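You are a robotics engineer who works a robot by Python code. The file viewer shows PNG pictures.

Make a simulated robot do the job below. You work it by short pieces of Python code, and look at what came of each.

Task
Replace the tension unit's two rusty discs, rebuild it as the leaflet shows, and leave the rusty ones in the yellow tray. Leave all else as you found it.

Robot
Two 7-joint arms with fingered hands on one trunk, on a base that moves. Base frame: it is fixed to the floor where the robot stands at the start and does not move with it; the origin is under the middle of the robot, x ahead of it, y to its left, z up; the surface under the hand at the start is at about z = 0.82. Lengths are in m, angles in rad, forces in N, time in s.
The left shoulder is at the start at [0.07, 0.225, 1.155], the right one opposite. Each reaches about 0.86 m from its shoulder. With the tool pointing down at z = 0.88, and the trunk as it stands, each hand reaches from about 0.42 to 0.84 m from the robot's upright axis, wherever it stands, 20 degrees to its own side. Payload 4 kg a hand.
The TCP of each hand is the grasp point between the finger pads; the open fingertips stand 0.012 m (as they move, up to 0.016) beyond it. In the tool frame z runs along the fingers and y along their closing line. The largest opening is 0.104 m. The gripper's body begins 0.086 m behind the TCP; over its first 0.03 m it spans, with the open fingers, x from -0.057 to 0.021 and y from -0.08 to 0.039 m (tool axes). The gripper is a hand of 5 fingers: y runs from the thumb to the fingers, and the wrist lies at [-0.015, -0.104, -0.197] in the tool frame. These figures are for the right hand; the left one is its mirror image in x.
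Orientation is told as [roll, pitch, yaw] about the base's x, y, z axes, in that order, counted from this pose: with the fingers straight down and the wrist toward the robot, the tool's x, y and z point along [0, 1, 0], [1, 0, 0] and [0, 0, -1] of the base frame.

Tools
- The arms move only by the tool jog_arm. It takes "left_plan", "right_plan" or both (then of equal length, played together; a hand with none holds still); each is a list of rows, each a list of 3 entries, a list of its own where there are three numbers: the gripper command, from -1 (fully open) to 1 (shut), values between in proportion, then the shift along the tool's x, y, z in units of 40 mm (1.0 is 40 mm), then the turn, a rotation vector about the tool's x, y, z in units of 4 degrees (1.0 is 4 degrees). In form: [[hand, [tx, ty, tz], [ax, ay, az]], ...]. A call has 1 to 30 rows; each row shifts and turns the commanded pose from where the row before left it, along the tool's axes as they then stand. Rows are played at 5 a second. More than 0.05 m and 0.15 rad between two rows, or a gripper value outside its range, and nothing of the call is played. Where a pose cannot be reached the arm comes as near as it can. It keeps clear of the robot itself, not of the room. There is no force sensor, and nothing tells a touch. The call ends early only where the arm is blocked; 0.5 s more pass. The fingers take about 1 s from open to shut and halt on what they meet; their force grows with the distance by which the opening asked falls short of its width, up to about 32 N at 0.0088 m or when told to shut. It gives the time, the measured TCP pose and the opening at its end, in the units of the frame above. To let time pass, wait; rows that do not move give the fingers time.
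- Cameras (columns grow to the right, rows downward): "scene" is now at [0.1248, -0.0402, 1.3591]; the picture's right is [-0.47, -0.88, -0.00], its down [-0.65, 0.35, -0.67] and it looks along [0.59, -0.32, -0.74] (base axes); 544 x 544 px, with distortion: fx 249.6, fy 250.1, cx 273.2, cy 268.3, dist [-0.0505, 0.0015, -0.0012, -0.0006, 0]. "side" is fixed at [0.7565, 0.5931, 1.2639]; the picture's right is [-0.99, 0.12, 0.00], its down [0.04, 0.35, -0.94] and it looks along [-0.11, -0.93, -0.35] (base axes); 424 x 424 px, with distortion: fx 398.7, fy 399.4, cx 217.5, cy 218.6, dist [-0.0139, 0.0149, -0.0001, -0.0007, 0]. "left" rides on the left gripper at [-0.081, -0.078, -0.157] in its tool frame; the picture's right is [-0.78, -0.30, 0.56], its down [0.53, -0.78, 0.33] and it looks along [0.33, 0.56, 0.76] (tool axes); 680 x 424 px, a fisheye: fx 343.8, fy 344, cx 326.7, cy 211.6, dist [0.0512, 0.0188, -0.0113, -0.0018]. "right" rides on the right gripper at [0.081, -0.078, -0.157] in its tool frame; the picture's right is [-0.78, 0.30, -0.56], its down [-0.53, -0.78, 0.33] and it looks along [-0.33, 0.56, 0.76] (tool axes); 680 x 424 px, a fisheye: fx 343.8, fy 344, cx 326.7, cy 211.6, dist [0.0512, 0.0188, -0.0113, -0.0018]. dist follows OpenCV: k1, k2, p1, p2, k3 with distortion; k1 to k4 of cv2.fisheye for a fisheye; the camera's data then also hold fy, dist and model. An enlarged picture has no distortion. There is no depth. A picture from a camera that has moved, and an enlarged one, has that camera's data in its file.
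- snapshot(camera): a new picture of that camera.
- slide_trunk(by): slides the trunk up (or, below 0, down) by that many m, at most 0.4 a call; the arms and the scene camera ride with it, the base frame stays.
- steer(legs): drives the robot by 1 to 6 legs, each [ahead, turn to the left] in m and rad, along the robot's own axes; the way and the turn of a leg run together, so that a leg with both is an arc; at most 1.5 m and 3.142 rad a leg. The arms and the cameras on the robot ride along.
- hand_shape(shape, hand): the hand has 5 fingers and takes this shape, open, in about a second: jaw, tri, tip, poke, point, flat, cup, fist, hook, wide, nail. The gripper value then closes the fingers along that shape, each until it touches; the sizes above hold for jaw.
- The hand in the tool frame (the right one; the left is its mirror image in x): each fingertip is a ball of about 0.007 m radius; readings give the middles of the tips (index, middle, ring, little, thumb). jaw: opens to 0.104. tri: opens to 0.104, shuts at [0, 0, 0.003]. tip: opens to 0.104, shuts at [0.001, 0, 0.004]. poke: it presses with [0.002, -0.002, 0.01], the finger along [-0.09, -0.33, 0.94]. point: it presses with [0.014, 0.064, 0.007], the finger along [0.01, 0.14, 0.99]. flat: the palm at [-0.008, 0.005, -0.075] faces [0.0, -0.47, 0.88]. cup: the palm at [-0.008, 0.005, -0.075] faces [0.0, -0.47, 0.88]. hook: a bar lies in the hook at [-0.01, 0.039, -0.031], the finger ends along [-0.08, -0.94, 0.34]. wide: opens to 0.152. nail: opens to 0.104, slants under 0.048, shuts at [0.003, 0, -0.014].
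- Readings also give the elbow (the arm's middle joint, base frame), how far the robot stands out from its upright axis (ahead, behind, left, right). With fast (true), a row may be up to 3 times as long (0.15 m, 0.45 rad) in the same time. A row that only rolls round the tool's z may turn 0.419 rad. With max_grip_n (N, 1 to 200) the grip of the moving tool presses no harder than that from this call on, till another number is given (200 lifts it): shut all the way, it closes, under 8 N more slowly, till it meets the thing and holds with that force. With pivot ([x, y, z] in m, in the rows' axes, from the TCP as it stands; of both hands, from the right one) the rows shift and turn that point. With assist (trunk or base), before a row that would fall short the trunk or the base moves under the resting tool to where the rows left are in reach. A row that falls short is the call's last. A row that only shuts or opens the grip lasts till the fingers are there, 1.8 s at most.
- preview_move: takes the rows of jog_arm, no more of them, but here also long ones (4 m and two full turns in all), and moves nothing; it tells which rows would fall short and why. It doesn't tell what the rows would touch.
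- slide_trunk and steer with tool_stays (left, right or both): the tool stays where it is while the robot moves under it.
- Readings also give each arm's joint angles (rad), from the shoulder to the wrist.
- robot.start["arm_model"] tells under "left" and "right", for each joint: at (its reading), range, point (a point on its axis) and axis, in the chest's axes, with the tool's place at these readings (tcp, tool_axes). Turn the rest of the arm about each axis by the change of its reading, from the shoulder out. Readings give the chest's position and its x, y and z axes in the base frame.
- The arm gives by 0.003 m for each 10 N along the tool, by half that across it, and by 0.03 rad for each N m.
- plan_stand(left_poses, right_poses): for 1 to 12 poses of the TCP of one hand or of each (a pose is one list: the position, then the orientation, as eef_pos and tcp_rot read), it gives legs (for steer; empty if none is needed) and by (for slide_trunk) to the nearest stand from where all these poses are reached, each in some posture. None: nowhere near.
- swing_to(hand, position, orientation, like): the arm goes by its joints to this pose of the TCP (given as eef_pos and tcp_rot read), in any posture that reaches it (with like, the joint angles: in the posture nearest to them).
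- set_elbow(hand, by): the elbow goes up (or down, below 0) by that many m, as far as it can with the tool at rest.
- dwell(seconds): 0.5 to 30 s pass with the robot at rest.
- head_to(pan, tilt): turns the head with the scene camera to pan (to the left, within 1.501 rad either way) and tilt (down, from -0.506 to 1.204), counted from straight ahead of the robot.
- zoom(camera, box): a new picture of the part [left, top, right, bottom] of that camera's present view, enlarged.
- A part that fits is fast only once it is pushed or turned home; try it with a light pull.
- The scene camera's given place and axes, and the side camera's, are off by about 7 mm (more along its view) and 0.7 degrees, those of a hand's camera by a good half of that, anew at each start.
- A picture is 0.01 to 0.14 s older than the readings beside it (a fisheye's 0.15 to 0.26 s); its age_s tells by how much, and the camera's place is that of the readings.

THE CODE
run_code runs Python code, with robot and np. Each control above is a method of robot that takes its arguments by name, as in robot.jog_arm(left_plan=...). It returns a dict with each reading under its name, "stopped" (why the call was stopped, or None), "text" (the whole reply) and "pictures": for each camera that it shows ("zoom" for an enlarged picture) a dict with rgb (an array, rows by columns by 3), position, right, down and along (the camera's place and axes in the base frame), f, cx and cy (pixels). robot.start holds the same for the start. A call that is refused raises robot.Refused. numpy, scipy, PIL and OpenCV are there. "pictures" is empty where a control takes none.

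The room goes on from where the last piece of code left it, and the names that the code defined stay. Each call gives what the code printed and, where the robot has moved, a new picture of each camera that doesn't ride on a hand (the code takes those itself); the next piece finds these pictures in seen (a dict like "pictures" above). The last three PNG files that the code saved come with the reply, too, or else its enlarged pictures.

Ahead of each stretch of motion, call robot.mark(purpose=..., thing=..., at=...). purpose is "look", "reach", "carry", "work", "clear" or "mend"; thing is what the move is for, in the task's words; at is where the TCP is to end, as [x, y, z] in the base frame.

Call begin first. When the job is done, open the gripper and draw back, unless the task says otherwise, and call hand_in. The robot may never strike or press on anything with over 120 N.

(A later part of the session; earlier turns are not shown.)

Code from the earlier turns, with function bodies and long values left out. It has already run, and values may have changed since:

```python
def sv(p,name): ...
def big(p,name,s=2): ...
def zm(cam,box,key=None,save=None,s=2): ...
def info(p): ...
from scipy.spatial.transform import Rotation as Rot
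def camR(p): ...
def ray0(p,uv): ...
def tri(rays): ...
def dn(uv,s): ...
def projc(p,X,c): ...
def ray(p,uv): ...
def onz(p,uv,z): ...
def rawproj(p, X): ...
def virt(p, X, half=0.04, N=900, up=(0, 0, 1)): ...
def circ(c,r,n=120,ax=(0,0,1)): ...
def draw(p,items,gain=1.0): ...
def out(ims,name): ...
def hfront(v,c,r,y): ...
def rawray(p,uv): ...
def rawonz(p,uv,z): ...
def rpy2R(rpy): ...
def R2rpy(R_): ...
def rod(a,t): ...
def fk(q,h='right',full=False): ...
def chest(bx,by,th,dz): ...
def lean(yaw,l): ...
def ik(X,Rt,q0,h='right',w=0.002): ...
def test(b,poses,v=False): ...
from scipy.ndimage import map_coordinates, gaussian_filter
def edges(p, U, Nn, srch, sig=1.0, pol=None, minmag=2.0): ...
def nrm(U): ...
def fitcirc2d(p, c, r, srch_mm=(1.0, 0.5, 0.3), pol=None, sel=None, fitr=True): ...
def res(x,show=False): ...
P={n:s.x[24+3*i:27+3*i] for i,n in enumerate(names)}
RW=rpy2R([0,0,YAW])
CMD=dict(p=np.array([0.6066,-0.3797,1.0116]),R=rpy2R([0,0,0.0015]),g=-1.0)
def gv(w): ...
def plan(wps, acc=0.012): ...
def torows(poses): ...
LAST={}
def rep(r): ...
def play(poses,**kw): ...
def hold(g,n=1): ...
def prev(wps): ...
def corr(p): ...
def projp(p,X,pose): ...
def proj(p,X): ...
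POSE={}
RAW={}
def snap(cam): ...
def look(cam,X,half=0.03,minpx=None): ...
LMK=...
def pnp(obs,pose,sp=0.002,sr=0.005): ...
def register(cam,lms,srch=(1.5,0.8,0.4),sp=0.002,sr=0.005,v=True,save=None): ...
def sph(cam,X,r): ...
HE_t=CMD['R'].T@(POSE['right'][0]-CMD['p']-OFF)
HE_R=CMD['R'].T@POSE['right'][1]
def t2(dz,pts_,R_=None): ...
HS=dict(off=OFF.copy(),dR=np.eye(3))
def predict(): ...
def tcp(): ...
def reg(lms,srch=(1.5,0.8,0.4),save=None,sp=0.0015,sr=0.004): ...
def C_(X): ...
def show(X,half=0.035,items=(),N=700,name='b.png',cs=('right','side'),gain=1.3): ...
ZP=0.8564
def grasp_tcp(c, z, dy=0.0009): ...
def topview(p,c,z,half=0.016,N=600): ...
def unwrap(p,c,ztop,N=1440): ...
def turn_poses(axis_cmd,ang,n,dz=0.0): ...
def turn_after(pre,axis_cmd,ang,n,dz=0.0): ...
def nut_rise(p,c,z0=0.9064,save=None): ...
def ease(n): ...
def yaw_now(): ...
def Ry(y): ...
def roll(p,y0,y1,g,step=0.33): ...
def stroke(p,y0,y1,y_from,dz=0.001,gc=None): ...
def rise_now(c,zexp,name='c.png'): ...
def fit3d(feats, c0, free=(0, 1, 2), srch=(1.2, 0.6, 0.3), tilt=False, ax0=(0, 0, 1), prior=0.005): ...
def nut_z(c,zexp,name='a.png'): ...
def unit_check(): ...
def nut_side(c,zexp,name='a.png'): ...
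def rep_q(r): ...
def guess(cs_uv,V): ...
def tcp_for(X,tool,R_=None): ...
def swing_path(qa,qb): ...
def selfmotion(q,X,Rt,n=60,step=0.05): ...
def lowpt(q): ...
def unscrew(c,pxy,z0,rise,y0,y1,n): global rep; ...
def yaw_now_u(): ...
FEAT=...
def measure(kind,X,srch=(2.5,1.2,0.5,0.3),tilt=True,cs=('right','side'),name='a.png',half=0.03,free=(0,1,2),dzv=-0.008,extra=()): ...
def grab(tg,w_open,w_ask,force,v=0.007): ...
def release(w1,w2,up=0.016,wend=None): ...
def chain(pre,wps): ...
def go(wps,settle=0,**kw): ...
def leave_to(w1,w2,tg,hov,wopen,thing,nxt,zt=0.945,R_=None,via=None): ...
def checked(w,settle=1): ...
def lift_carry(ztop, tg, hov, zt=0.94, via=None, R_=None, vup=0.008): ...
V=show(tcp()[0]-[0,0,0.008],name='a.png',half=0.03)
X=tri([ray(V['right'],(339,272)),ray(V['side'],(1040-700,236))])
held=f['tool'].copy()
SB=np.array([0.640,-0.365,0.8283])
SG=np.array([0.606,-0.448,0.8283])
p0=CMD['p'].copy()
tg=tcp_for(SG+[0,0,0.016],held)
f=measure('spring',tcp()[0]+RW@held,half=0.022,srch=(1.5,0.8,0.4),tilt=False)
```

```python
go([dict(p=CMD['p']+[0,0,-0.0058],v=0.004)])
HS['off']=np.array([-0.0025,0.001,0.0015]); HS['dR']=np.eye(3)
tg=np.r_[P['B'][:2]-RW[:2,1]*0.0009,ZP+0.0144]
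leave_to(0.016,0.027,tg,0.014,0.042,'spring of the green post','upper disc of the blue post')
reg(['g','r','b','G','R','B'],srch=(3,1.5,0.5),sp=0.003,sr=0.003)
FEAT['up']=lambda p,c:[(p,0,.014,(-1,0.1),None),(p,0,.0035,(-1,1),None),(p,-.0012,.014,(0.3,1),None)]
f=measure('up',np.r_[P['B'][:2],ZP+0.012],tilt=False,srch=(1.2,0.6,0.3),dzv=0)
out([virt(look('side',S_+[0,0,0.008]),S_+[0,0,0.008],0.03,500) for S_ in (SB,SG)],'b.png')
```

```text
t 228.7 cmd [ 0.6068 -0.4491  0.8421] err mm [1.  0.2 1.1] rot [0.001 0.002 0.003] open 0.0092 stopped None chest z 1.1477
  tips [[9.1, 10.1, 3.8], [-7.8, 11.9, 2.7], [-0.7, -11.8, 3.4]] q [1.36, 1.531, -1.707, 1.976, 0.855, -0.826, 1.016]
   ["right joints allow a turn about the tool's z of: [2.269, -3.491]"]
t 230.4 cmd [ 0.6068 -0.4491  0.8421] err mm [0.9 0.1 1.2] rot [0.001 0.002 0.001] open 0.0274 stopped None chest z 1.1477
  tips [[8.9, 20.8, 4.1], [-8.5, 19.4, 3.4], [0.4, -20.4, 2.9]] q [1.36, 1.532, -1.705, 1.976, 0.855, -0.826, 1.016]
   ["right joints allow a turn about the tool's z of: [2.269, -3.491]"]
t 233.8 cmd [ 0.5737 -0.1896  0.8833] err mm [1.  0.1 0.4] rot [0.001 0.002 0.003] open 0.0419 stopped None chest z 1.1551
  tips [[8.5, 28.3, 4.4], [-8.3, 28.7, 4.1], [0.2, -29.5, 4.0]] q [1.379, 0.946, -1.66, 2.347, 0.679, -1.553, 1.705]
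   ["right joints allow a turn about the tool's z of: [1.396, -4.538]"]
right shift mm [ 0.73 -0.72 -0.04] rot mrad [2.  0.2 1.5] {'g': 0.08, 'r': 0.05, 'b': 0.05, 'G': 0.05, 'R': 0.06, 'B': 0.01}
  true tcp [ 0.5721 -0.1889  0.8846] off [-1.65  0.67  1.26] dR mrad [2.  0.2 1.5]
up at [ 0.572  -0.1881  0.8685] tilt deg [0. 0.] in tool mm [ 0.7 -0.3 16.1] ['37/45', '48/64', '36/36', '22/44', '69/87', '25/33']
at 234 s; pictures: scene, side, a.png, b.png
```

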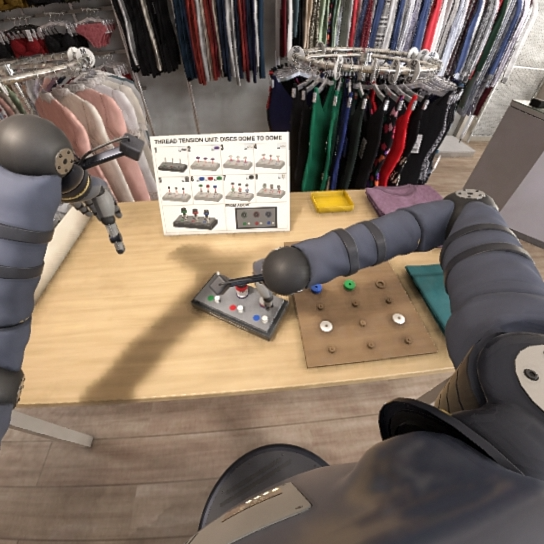

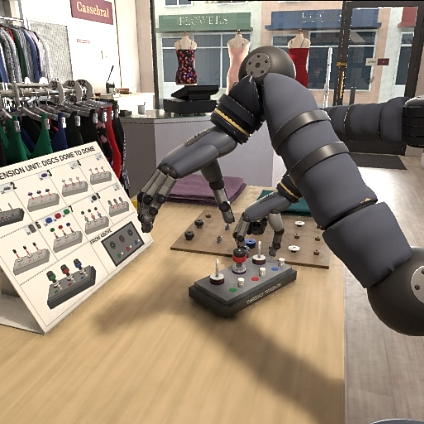

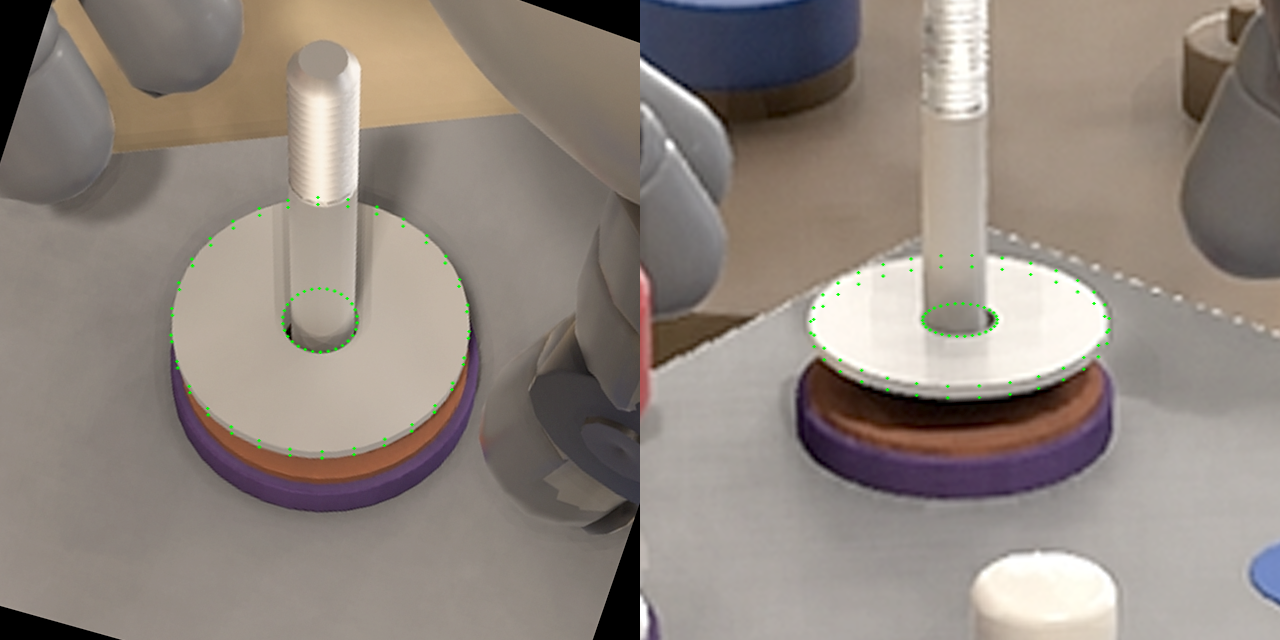

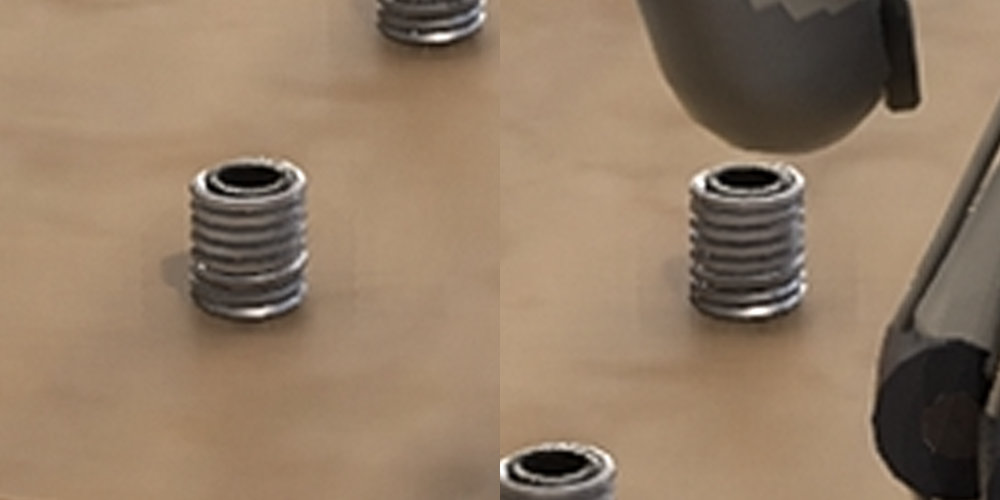

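```python
tg=np.r_[f['c'][:2]*0.5+P['B'][:2]*0.5-RW[:2,1]*0.0008,f['c'][2]-0.0006+0.003]
go([dict(p=C_(tg),g=gv(0.034),v=0.006)],settle=1)
reg(['g','r','b','G','R','B']); print('want',tg)
d=tg-tcp()[0]; p=CMD['p']+d*(np.abs(d)>0.0004)
play([(p,RW,gv(0.028)),(p,RW,gv(0.0225)),(p,RW,gv(0.0225))],max_grip_n=4)
reg(['g','r','b','G','R','B'])
f=measure('up',f['c'],tilt=True,srch=(1.2,0.6,0.3),dzv=0,name='b.png')
go([dict(p=CMD['p']+[0,0,0.008],v=0.004)],settle=1)
reg(['g','r','b','G','R','B'])
f=measure('up',f['c']+[0,0,0.007],tilt=True,srch=(2,1.2,0.6,0.3),dzv=0)
```

```text
t 235.1 cmd [ 0.5729 -0.1889  0.8696] err mm [ 0.1  0.8 -0. ] rot [0.001 0.002 0.001] open 0.0345 stopped None chest z 1.1551
  tips [[8.2, 23.6, 3.9], [-8.5, 23.6, 4.1], [0.3, -24.9, 3.0]] q [1.349, 0.939, -1.676, 2.337, 0.637, -1.541, 1.717]
   ["right joints allow a turn about the tool's z of: [1.396, -4.538]"]
right shift mm [0.25 0.29 0.37] rot mrad [-1.4 -1.1 -0.6] {'g': 0.1, 'r': 0.04, 'b': 0.04, 'G': 0.09, 'R': 0.04, 'B': 0.03}
  true tcp [ 0.5716 -0.1882  0.8715] off [-1.27  0.71  1.83] dR mrad [ 0.5 -1.   1. ]
want [ 0.5713 -0.1882  0.8709]
t 236.6 cmd [ 0.5729 -0.1889  0.8691] err mm [0.2 0.6 0.4] rot [0.001 0.002 0.001] open 0.0248 stopped None chest z 1.1551
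  tips [[9.2, 19.2, 4.5], [-9.1, 17.7, 3.0], [0.2, -18.9, 1.9]] q [1.349, 0.939, -1.676, 2.337, 0.637, -1.541, 1.717]
   ["right joints allow a turn about the tool's z of: [1.222, -4.538]"]
right shift mm [-0.24  0.11  0.11] rot mrad [ 0.1 -0.2  0.1] {'g': 0.11, 'r': 0.03, 'b': 0.09, 'G': 0.07, 'R': 0.05, 'B': 0.01}
  true tcp [ 0.5714 -0.1881  0.871 ] off [-1.47  0.84  1.95] dR mrad [ 0.6 -1.2  1.1]
up at [ 0.5729 -0.1885  0.8693] tilt deg [0.2 1.2] in tool mm [-0.   1.5  1.7] ['41/45', '48/61', '28/30', '19/34', '62/89', '20/28']
t 237.9 cmd [ 0.5729 -0.1889  0.8771] err mm [0.6 0.9 1. ] rot [0.001 0.002 0.001] open 0.0217 stopped None chest z 1.1551
  tips [[8.5, 18.5, 4.1], [-8.9, 18.0, 4.2], [0.3, -20.2, 2.7]] q [1.363, 0.942, -1.66, 2.347, 0.661, -1.555, 1.709]
   ["right joints allow a turn about the tool's z of: [1.222, -4.538]"]
right shift mm [-0.23 -0.18  0.35] rot mrad [1.4 0.7 0.4] {'g': 0.08, 'r': 0.05, 'b': 0.04, 'G': 0.09, 'R': 0.03, 'B': 0.04}
  true tcp [ 0.5711 -0.188   0.8792] off [-1.77  0.91  2.13] dR mrad [ 2.1 -0.5  1.5]
up at [ 0.5724 -0.1877  0.8773] tilt deg [1.1 0.6] in tool mm [0.6 1.1 1.9] ['42/46', '57/63', '29/31', '16/40', '65/90', '10/16']
at 238 s; pictures: scene, side, b.png, a.png
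```

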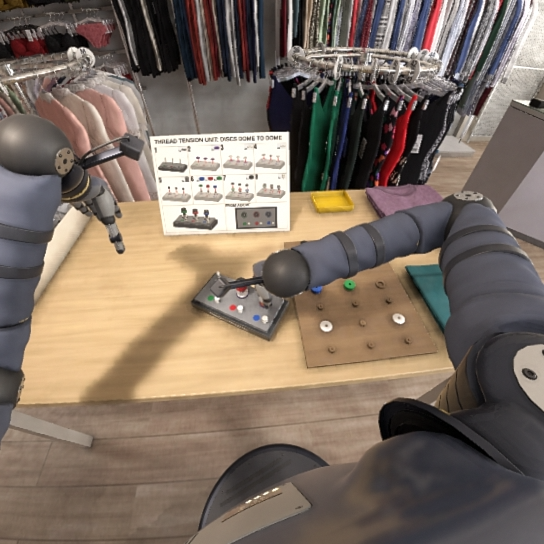

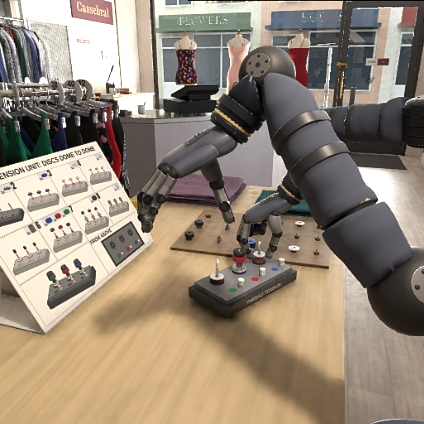

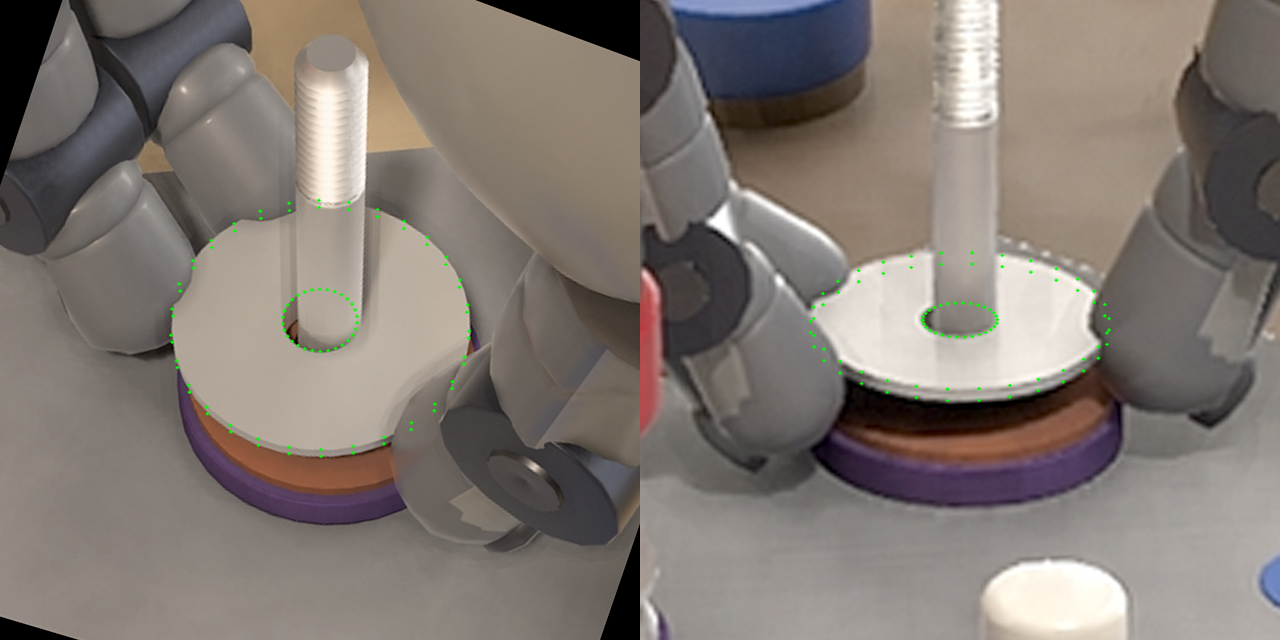

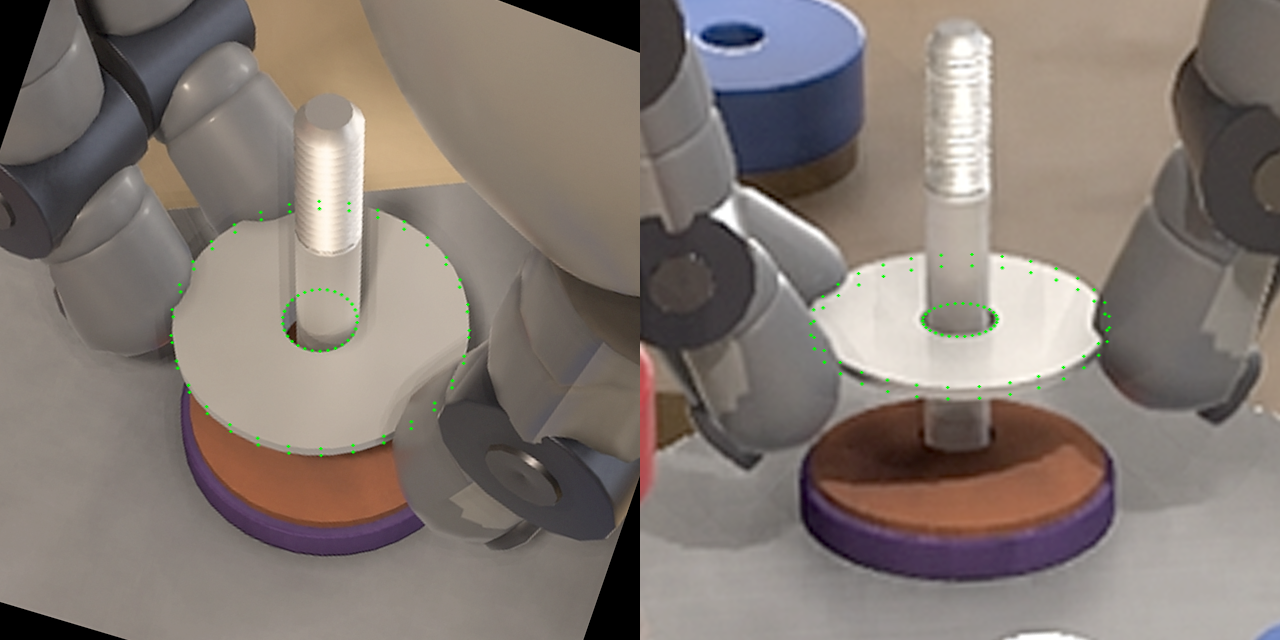

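```python
held=f['tool'].copy()
HS['off']=np.array([-0.0016,0.0005,0.0018]); HS['dR']=np.eye(3)
tg=tcp_for(np.r_[P['C2'][:2],0.8405],held)
robot.mark(purpose='carry',thing='upper disc of the blue post',at=tg.tolist())
lift_carry(0.917,tg,0.014,zt=0.932,via=[dict(p=[0.565,-0.31,0.925],c=0.07),dict(p=C_(tg)+[0.004,-0.002,0.04],c=0.03)])
for n in ('C1','C2','C3','B2','A1','A2','A3'): LMK[n]=(np.r_[P[n][:2],0.8362],0.0067,None); LMK[n+'p']=(P[n],0.0017,None)
predict(); big(RAW['right'],'b.png')
reg(['dB1','C1','B2','C3','dB3','A2','R3'],srch=(2.5,1.2,0.5),sp=0.002,sr=0.002,save='c.png')
f=measure('up',tcp()[0]+RW@held,dzv=-0.008,extra=[circ(LMK['C2'][0],0.0069,30),circ(P['C2'],0.0018,12)])
```

```text
t 241.4 cmd [ 0.4772 -0.3951  0.8546] err mm [ 2.6 -0.8  0.8] rot [0.002 0.001 0.003] open 0.021 stopped None chest z 1.1545
  tips [[8.5, 18.5, 4.1], [-8.9, 18.0, 4.2], [0.3, -20.2, 2.7]] q [1.295, 1.822, -1.784, 2.438, 0.581, -0.899, 1.253]
   ["right joints allow a turn about the tool's z of: [1.745, -0.524]"]
no landmark
  true tcp [ 0.4756 -0.3946  0.8564] off [-1.6  0.5  1.8] dR mrad [-0.  0. -0.]
up at [ 0.4765 -0.3949  0.8531] tilt deg [-4.   2.8] in tool mm [-0.   0.9  3.3] ['25/34', '88/90', '15/28', '29/44', '14/57', '4/17']
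at 241 s; pictures: scene, side, b.png, a.png
```

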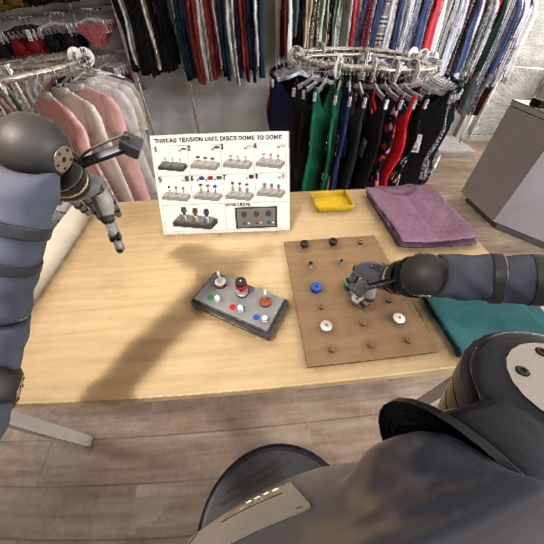

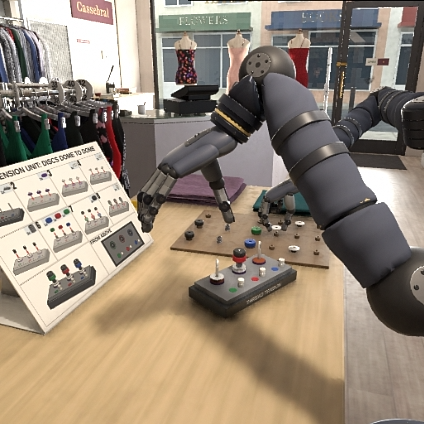

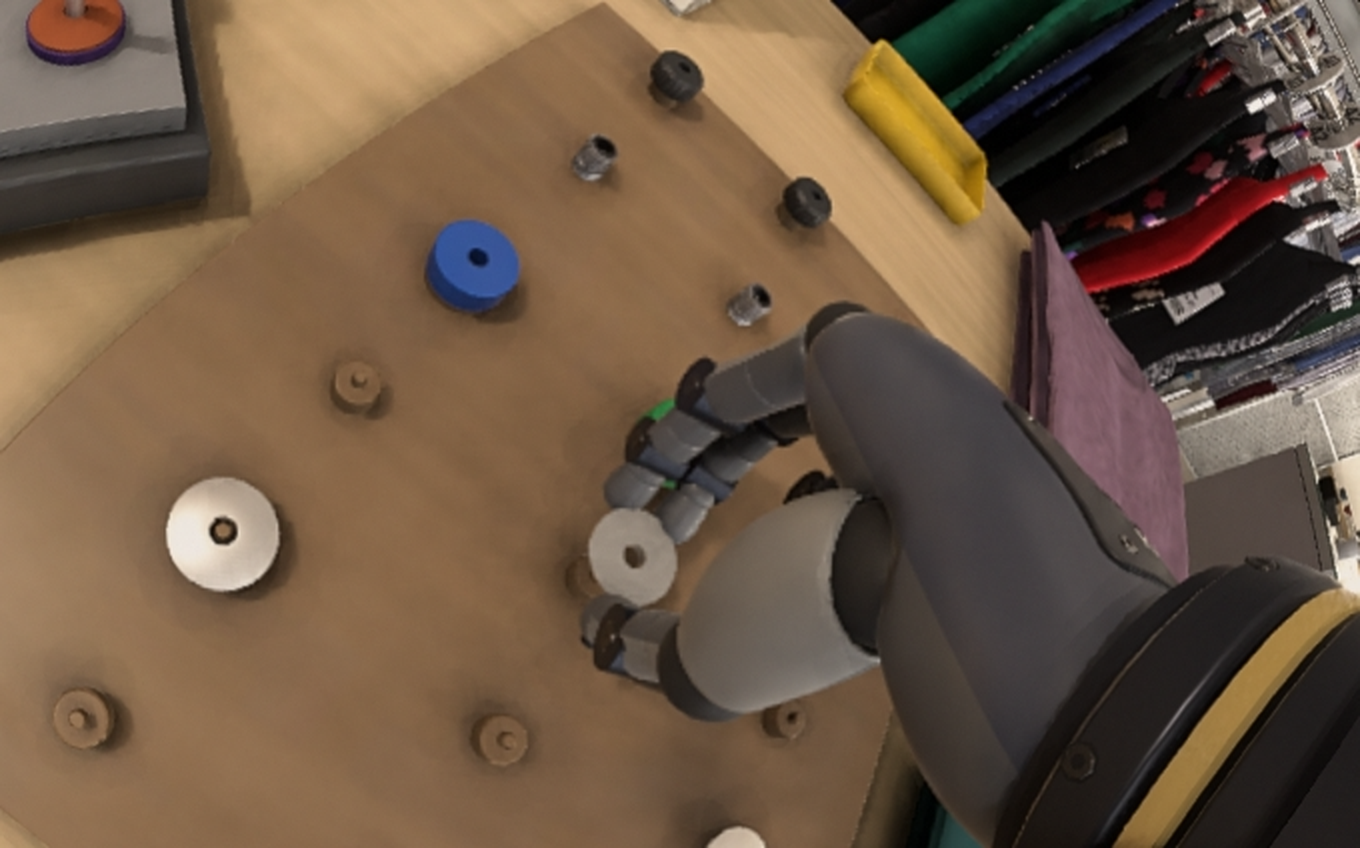

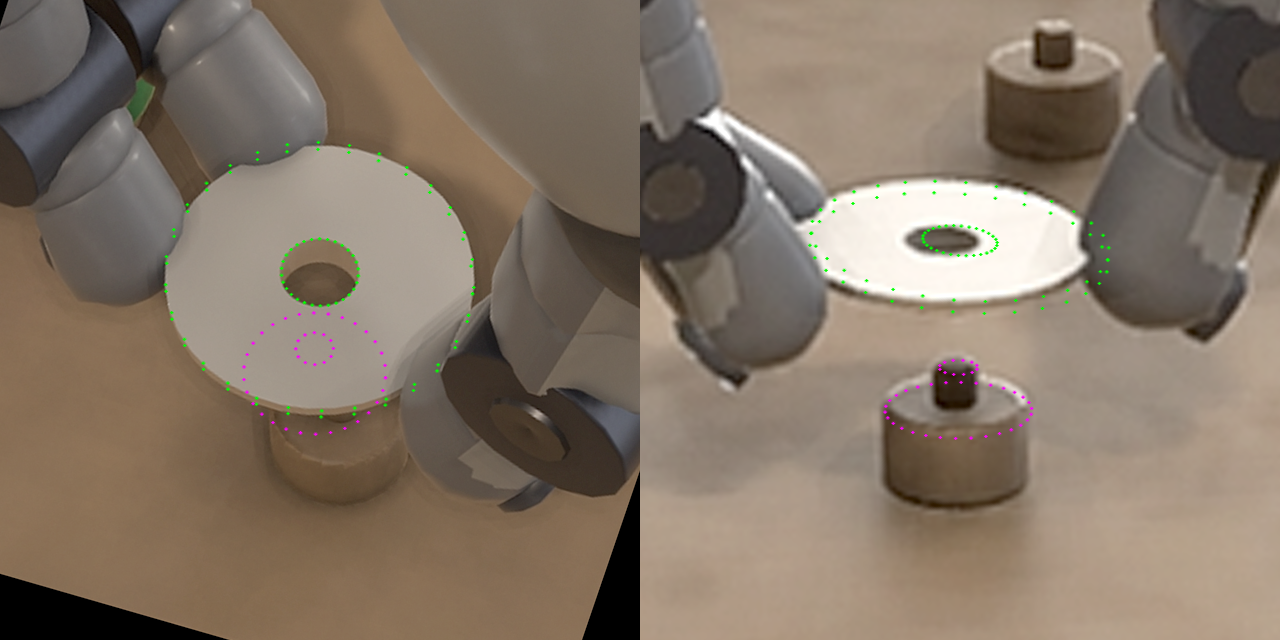

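```python
BIAS=np.array([-0.00215,0.0004,0.00115])
def gradmap(p):
    if 'gx' not in p:
        sm=np.stack([gaussian_filter(p['rgb'][...,c].astype(np.float32),1.6) for c in range(3)],-1); p['gy'],p['gx']=np.gradient(sm,axis=(0,1))
    return p['gx'],p['gy']
def circ_score(p,c,r_,g):
    X=circ(c,r_,48); U=proj(p,X); Nn=nrm(U); gx,gy=gradmap(p)
    Jx=(proj(p,X+[.001,0,0])-U)/.001; Jy=(proj(p,X+[0,.001,0])-U)/.001
    Q=U[None,None]+g[:,None,None,None]*Jx[None,None]+g[None,:,None,None]*Jy[None,None]
    iu=np.clip(np.round(Q[...,0]).astype(int),0,gx.shape[1]-1); iv=np.clip(np.round(Q[...,1]).astype(int),0,gx.shape[0]-1)
    M=np.linalg.norm(gx[iv,iu]*Nn[:,0,None]+gy[iv,iu]*Nn[:,1,None],axis=-1)
    return np.sqrt(np.minimum(M,8)).mean(-1)
def coarse(lms,rng=0.004):
    g=np.arange(-rng,rng+1e-9,0.0002); S=0
    for n in lms:
        X,r_,pol=LMK[n]; p=look('right',X,r_+0.009)
        if p is not None and r_>0.003: S=S+circ_score(p,X,r_,g)
    if np.isscalar(S): return
    i,j=np.unravel_index(S.argmax(),S.shape); d=np.array([g[i],g[j],0]); POSE['right']=(POSE['right'][0]-d,POSE['right'][1]); return d
def predict(use_reading=True):
    if use_reading:
        HS['off']=0.7*(np.array(LAST['right_eef_pos'])-CMD['p']+BIAS)+0.3*HS['off']; HS['dR']=Rot.from_rotvec([0.0015,-0.0005,0.0015]).as_matrix()
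    R_=HS['dR']@CMD['R']; POSE['right']=(CMD['p']+HS['off']+R_@HE_t,R_@HE_R); snap('right')
def reg(lms,srch=(1.3,0.7,0.4),save=None,sp=0.0015,sr=0.003):
    predict(); d=coarse(lms); x=register('right',lms,srch,sp=sp,sr=sr,save=save)
    t,R_=tcp(); HS['off']=t-CMD['p']; HS['dR']=R_@CMD['R'].T
    print('  true tcp',t,'off',np.round(HS['off']*1000,2),'dR mrad',np.round(Rot.from_matrix(HS['dR']).as_rotvec()*1000,1),'coarse',None if d is None else np.round(d[:2]*1000,1))
for n in ('C1','C2','C3','B2','A1','A2','A3'): LMK[n]=(np.r_[P[n][:2],0.8365],0.0069,None)
reg(['dB1','C1','B2','C3','A1','C1p','B2p','A1p'],save='c.png')
f=measure('up',tcp()[0]+RW@held,dzv=-0.008,extra=[circ(LMK['C2'][0],0.0069,30),circ(P['C2'],0.0018,12)])
```

```text
right shift mm [-1.12  0.1   0.89] rot mrad [-0.2 -5.1 -0.2] {'dB1': 0.19, 'C1': 0.13, 'B2': 0.55, 'A1': 1.12, 'C1p': 0.13, 'B2p': 0.14, 'A1p': 0.54}
  true tcp [ 0.4787 -0.3956  0.8577] off [ 1.52 -0.46  3.09] dR mrad [ 1.3 -5.6  1.3] coarse [-2.   0.4]
up at [ 0.4798 -0.3962  0.8539] tilt deg [-4.9  1.4] in tool mm [-0.3  1.2  3.8] ['28/40', '70/88', '22/32', '7/30', '11/45', '22/34']
at 241 s; pictures: c.png, a.png
```

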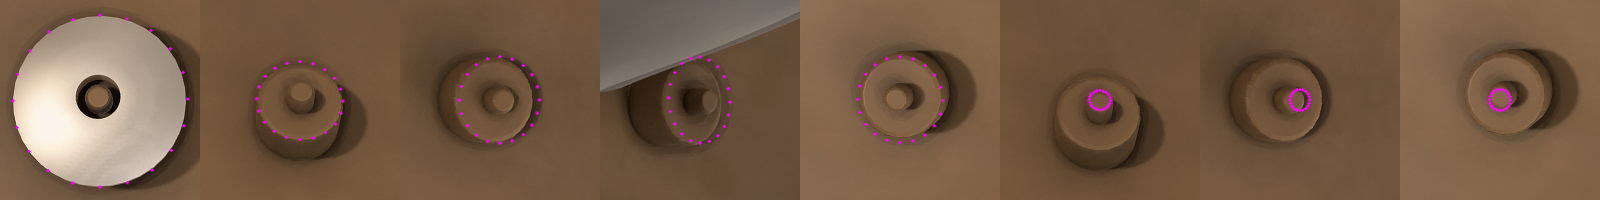

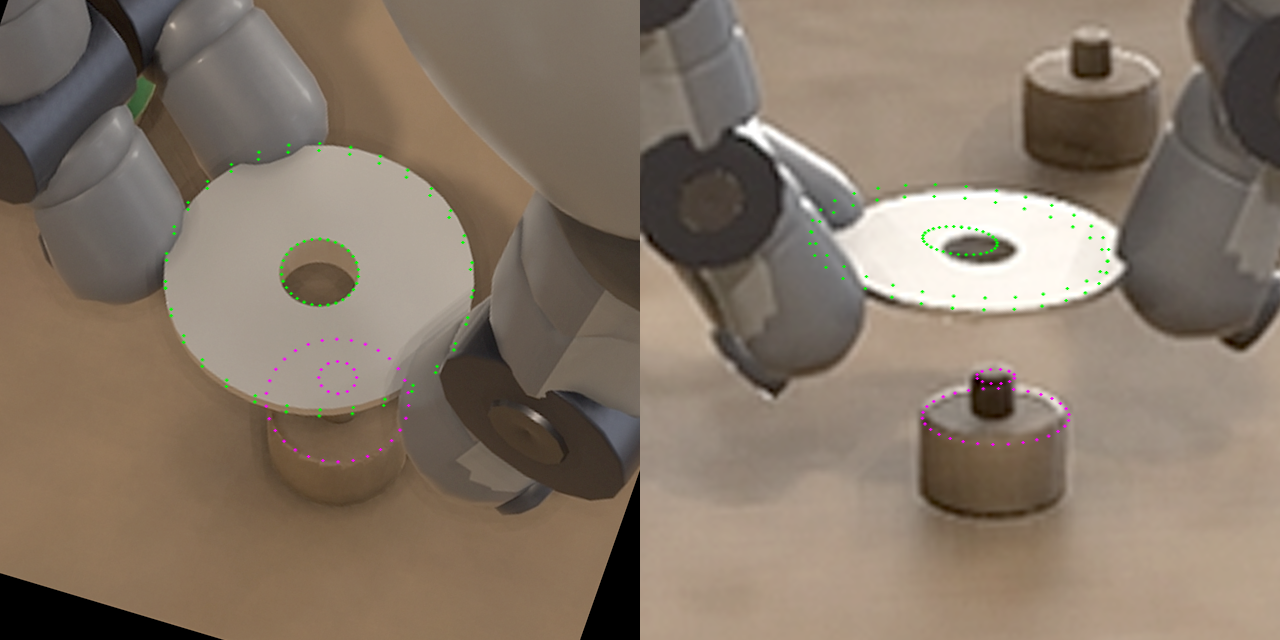

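```python
r=robot.dwell(seconds=0.5); rep(r)
reg(['dB1','C1','B2','C3','A1','C1p','B2p','A1p'],save='c.png',sp=0.003,sr=0.002)
f=measure('up',tcp()[0]+RW@held,dzv=-0.008,extra=[circ(LMK['C2'][0],0.0069,30),circ(P['C2'],0.0018,12)])
```

```text
t 241.9 cmd [ 0.4772 -0.3951  0.8546] err mm [ 2.8 -0.7  1.2] rot [0.002 0.001 0.003] open 0.021 stopped None chest z 1.1545
  tips [[8.5, 18.5, 4.1], [-8.9, 18.0, 4.2], [0.3, -20.2, 2.7]] q [1.295, 1.822, -1.782, 2.438, 0.583, -0.901, 1.253]
right shift mm [ 0.59 -0.36 -0.85] rot mrad [0.8 2.6 2. ] {'dB1': 0.12, 'C1': 0.11, 'B2': 0.05, 'C3': 0.03, 'C1p': 0.1, 'B2p': 0.09, 'A1p': 0.05}
  true tcp [ 0.4775 -0.395   0.8561] off [0.29 0.14 1.52] dR mrad [2.3 2.1 3.5] coarse [ 1.  -0.6]
up at [ 0.4782 -0.3947  0.8537] tilt deg [-0.4  1.6] in tool mm [0.5 0.6 2.4] ['42/43', '90/90', '23/29', '16/40', '61/90', '0/1']
at 242 s; pictures: scene, side, c.png, a.png
```

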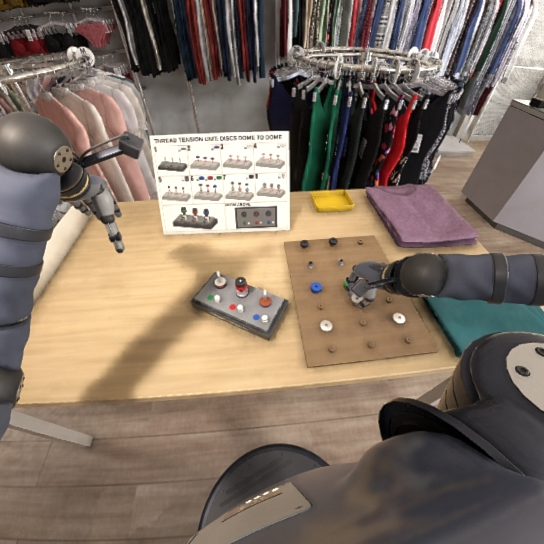

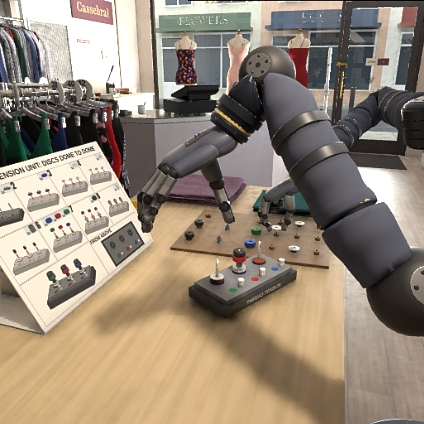

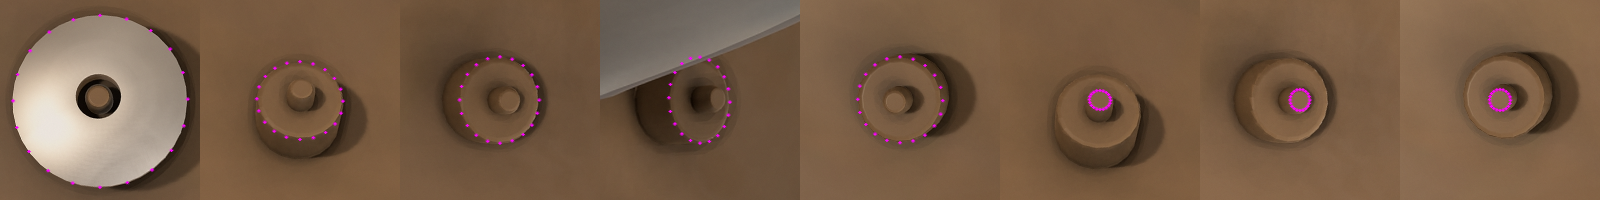

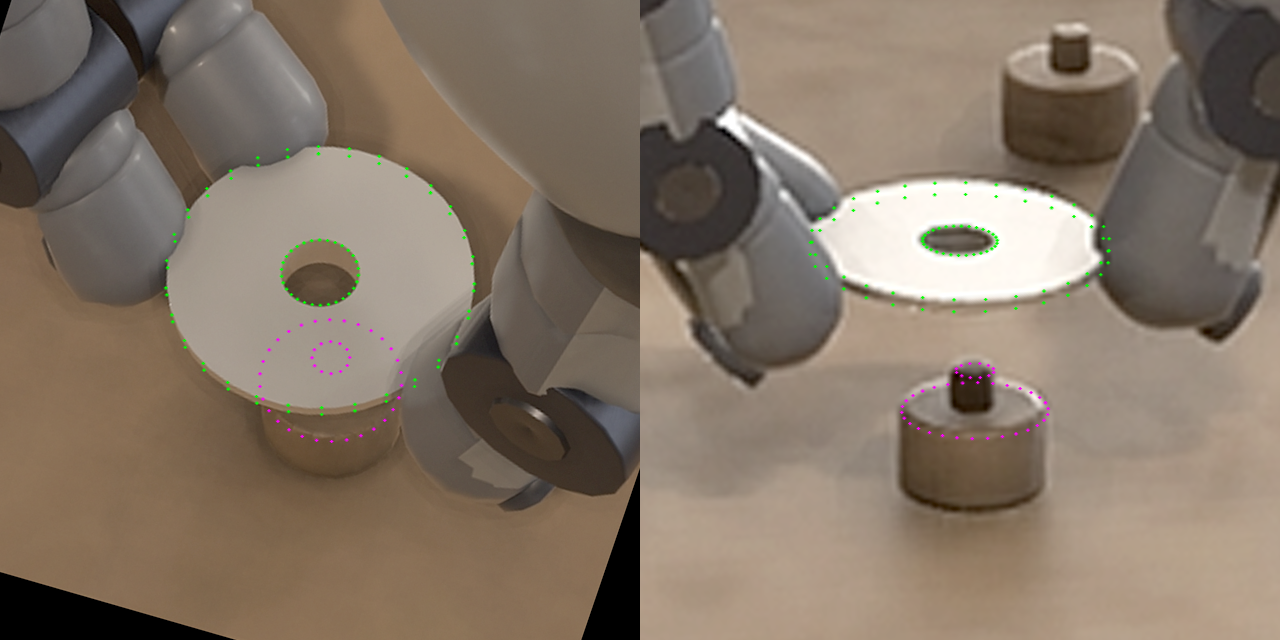

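```python
def rest():
    r=robot.dwell(seconds=0.5); LAST.clear(); LAST.update(r)
def checked(w,settle=0):
    ps=plan(w); pv=robot.preview_move(right_plan=torows(ps[:30]))['text']
    if not pv.startswith('every'): print(pv); raise RuntimeError('reach')
    r=play(ps); rest(); return r
go([dict(p=CMD['p']+[-0.0013,0.0004,-0.005],v=0.004),dict(p=CMD['p']+[-0.0013,0.0004,-0.0127],v=0.004)])
HS['off']=np.array([-0.0018,0.0008,0.0016]); HS['dR']=np.eye(3)
tg=np.r_[P['G'][:2]-RW[:2,1]*0.0008,ZP+0.0144]
leave_to(0.030,0.037,tg,0.012,0.040,'upper disc of the blue post','upper disc of the green post',via=[dict(p=CMD['p']+[0.002,0,0.038],c=0.02),dict(p=[0.60,-0.29,0.94],c=0.08)])
reg(['g','r','G','R'])
f=measure('up',np.r_[P['G'][:2],ZP+0.012],tilt=False,srch=(1.2,0.6,0.3),dzv=0)
out([virt(look('side',P['C2']),P['C2'],0.025,500),virt(look('scene',P['C2']),P['C2'],0.025,500)],'b.png')
```

```text
t 243.0 cmd [ 0.4759 -0.3947  0.8419] err mm [ 1.2 -1.3  1.2] rot [0.002 0.001 0.001] open 0.021 stopped None chest z 1.1545
  tips [[8.5, 18.5, 4.1], [-8.9, 18.0, 4.2], [0.3, -20.2, 2.7]] q [1.279, 1.812, -1.82, 2.428, 0.52, -0.88, 1.295]
   ["right joints allow a turn about the tool's z of: [1.745, -0.524]"]
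t 244.6 cmd [ 0.4759 -0.3947  0.8419] err mm [ 1.1 -1.4  1.4] rot [0.001 0.002 0.001] open 0.0344 stopped None chest z 1.1545
  tips [[8.3, 25.8, 4.3], [-9.2, 26.5, 3.2], [0.2, -25.4, 2.9]] q [1.279, 1.812, -1.82, 2.429, 0.52, -0.88, 1.295]
   ["right joints allow a turn about the tool's z of: [1.745, -0.524]"]
t 248.3 cmd [ 0.6762 -0.114   0.8812] err mm [-0.4  1.7  1.5] rot [0.001 0.002 0.003] open 0.0376 stopped None chest z 1.154
  tips [[9.0, 26.8, 4.1], [-8.8, 26.8, 3.7], [-0.5, -26.9, 1.7]] q [1.417, 0.609, -1.62, 1.929, 0.759, -1.508, 1.625]
   ["right joints allow a turn about the tool's z of: [1.745, -4.014]"]
right shift mm [-0.39 -0.23  0.34] rot mrad [ 1.7 -1.3  0.5] {'g': 0.04, 'r': 0.05, 'G': 0.03, 'R': 0.03}
  true tcp [ 0.6731 -0.1129  0.8837] off [-3.11  1.11  2.51] dR mrad [ 3.2 -1.8  2. ] coarse [0.6 0.6]
up at [ 0.6754 -0.1134  0.8685] tilt deg [0. 0.] in tool mm [ 0.1  2.4 15.2] ['43/44', '48/56', '35/37', '42/43', '79/87', '26/33']
at 249 s; pictures: scene, side, a.png, b.png
```

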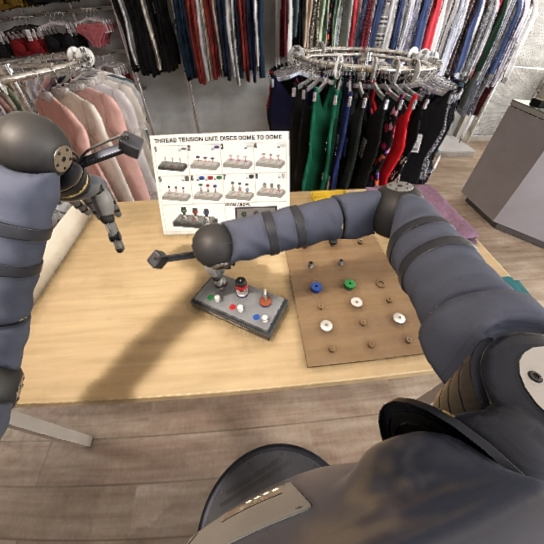

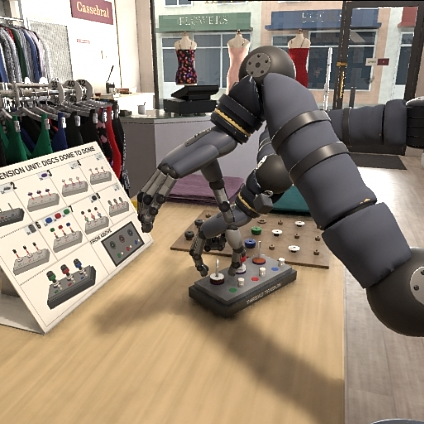

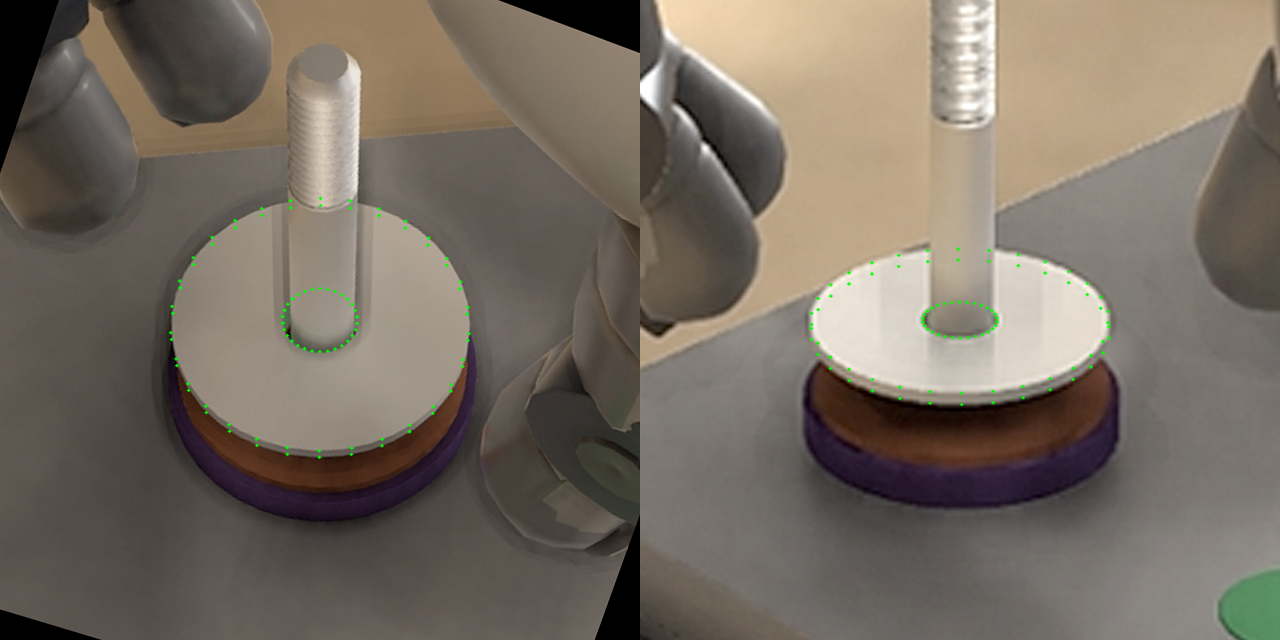

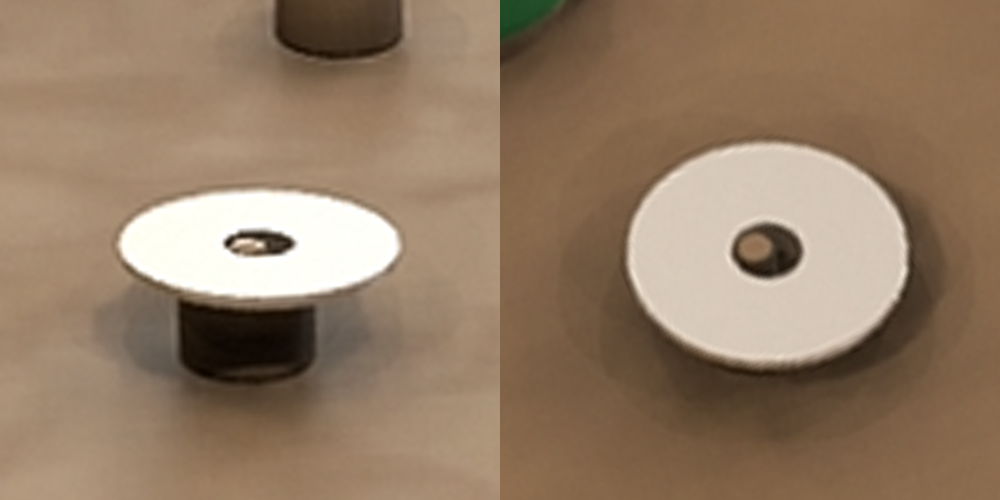

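```python
def pinch_disc(tg,lms,w_ask=0.0225,force=4,w_open=0.034):
    go([dict(p=C_(tg),g=gv(w_open),v=0.006)]); rest()
    reg(lms); d=tg-tcp()[0]; print('  miss mm',np.round(d*1000,1)); p=CMD['p']+d*(np.abs(d)>0.0005)*0.8
    play([(p,CMD['R'],gv((w_open+w_ask)/2)),(p,CMD['R'],gv(w_ask)),(p,CMD['R'],gv(w_ask))],max_grip_n=force)
tg=np.r_[P['G'][:2]-RW[:2,1]*0.0008,f['c'][2]+0.0024]
pinch_disc(tg,['g','r','G','R'])
HS['off']=np.array([-0.0005,0.0003,0.0018]); HS['dR']=np.eye(3)
tg=tcp_for(np.r_[P['C3'][:2],0.8405],held)
robot.mark(purpose='carry',thing='upper disc of the green post',at=tg.tolist())
lift_carry(0.917,tg,0.009,zt=0.935,via=[dict(p=[0.58,-0.32,0.93],c=0.1),dict(p=C_(tg)+[0.004,0.0,0.04],c=0.03)])
big(snap('right'),'b.png')
LMK['uC2']=(np.array([0.4757,-0.3952,0.8405]),0.014,(-1,-1,-1))
reg(['dB3','B2','A2','C1','B2p','A2p','dB1','A3'],save='c.png',sp=0.002,sr=0.002)
f=measure('up',tcp()[0]+RW@held,dzv=-0.008,extra=[circ(LMK['C3'][0],0.0069,30),circ(P['C3'],0.0018,12)])
```

```text
t 249.8 cmd [ 0.6775 -0.1143  0.8684] err mm [ 0.   0.2 -0.2] rot [0.001 0.002 0.001] open 0.0337 stopped None chest z 1.1548
  tips [[9.0, 24.6, 4.1], [-8.9, 24.0, 4.0], [-0.2, -25.6, 2.8]] q [1.401, 0.607, -1.646, 1.909, 0.733, -1.477, 1.637]
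   ["right joints allow a turn about the tool's z of: [1.745, -4.014]"]
right shift mm [-0.09 -0.43 -0.25] rot mrad [ 1.5 -0.3  0.3] {'g': 0.02, 'G': 0.03, 'R': 0.02}
  true tcp [ 0.675  -0.1139  0.8695] off [-2.51  0.45  1.13] dR mrad [ 3.  -0.8  1.8] coarse [0.  0.2]
  miss mm [-0.6  0.7  1.4]
t 252.0 cmd [ 0.677  -0.1138  0.8695] err mm [-1.   0.9 -0.5] rot [0.001 0.002 0.003] open 0.0227 stopped None chest z 1.1547
  tips [[9.2, 18.3, 4.8], [-8.7, 19.5, 4.1], [0.9, -18.7, 3.1]] q [1.401, 0.607, -1.644, 1.913, 0.735, -1.48, 1.639]
   ["right joints allow a turn about the tool's z of: [1.745, -4.014]"]
t 256.9 cmd [ 0.4421 -0.4787  0.8496] err mm [-2.3 -1.6  1.2] rot [0.002 0.001 0.003] open 0.023 stopped None chest z 1.157
  tips [[9.2, 18.3, 4.8], [-9.2, 18.2, 3.9], [-0.1, -19.1, 2.9]] q [1.365, 2.068, -1.874, 2.29, 0.791, -0.628, 0.857]
   ["right joints allow a turn about the tool's z of: [2.094, -0.175]"]
right shift mm [0.67 0.56 0.2 ] rot mrad [-2.2  2.5 -1.9] {'dB3': 0.12, 'B2': 0.29, 'A2': 0.03, 'B2p': 0.12, 'A2p': 0.15}
  true tcp [ 0.4378 -0.4798  0.8522] off [-4.31 -1.09  2.62] dR mrad [-0.7  2.  -0.4] coarse [1.2 0.4]
up at [ 0.4392 -0.4798  0.8502] tilt deg [ -2.3 -10.5] in tool mm [0.4 1.3 2. ] ['1/1', '9/13', '8/9', '20/39', '28/60', '11/22']
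at 257 s; pictures: scene, side, b.png, c.png, a.png
```

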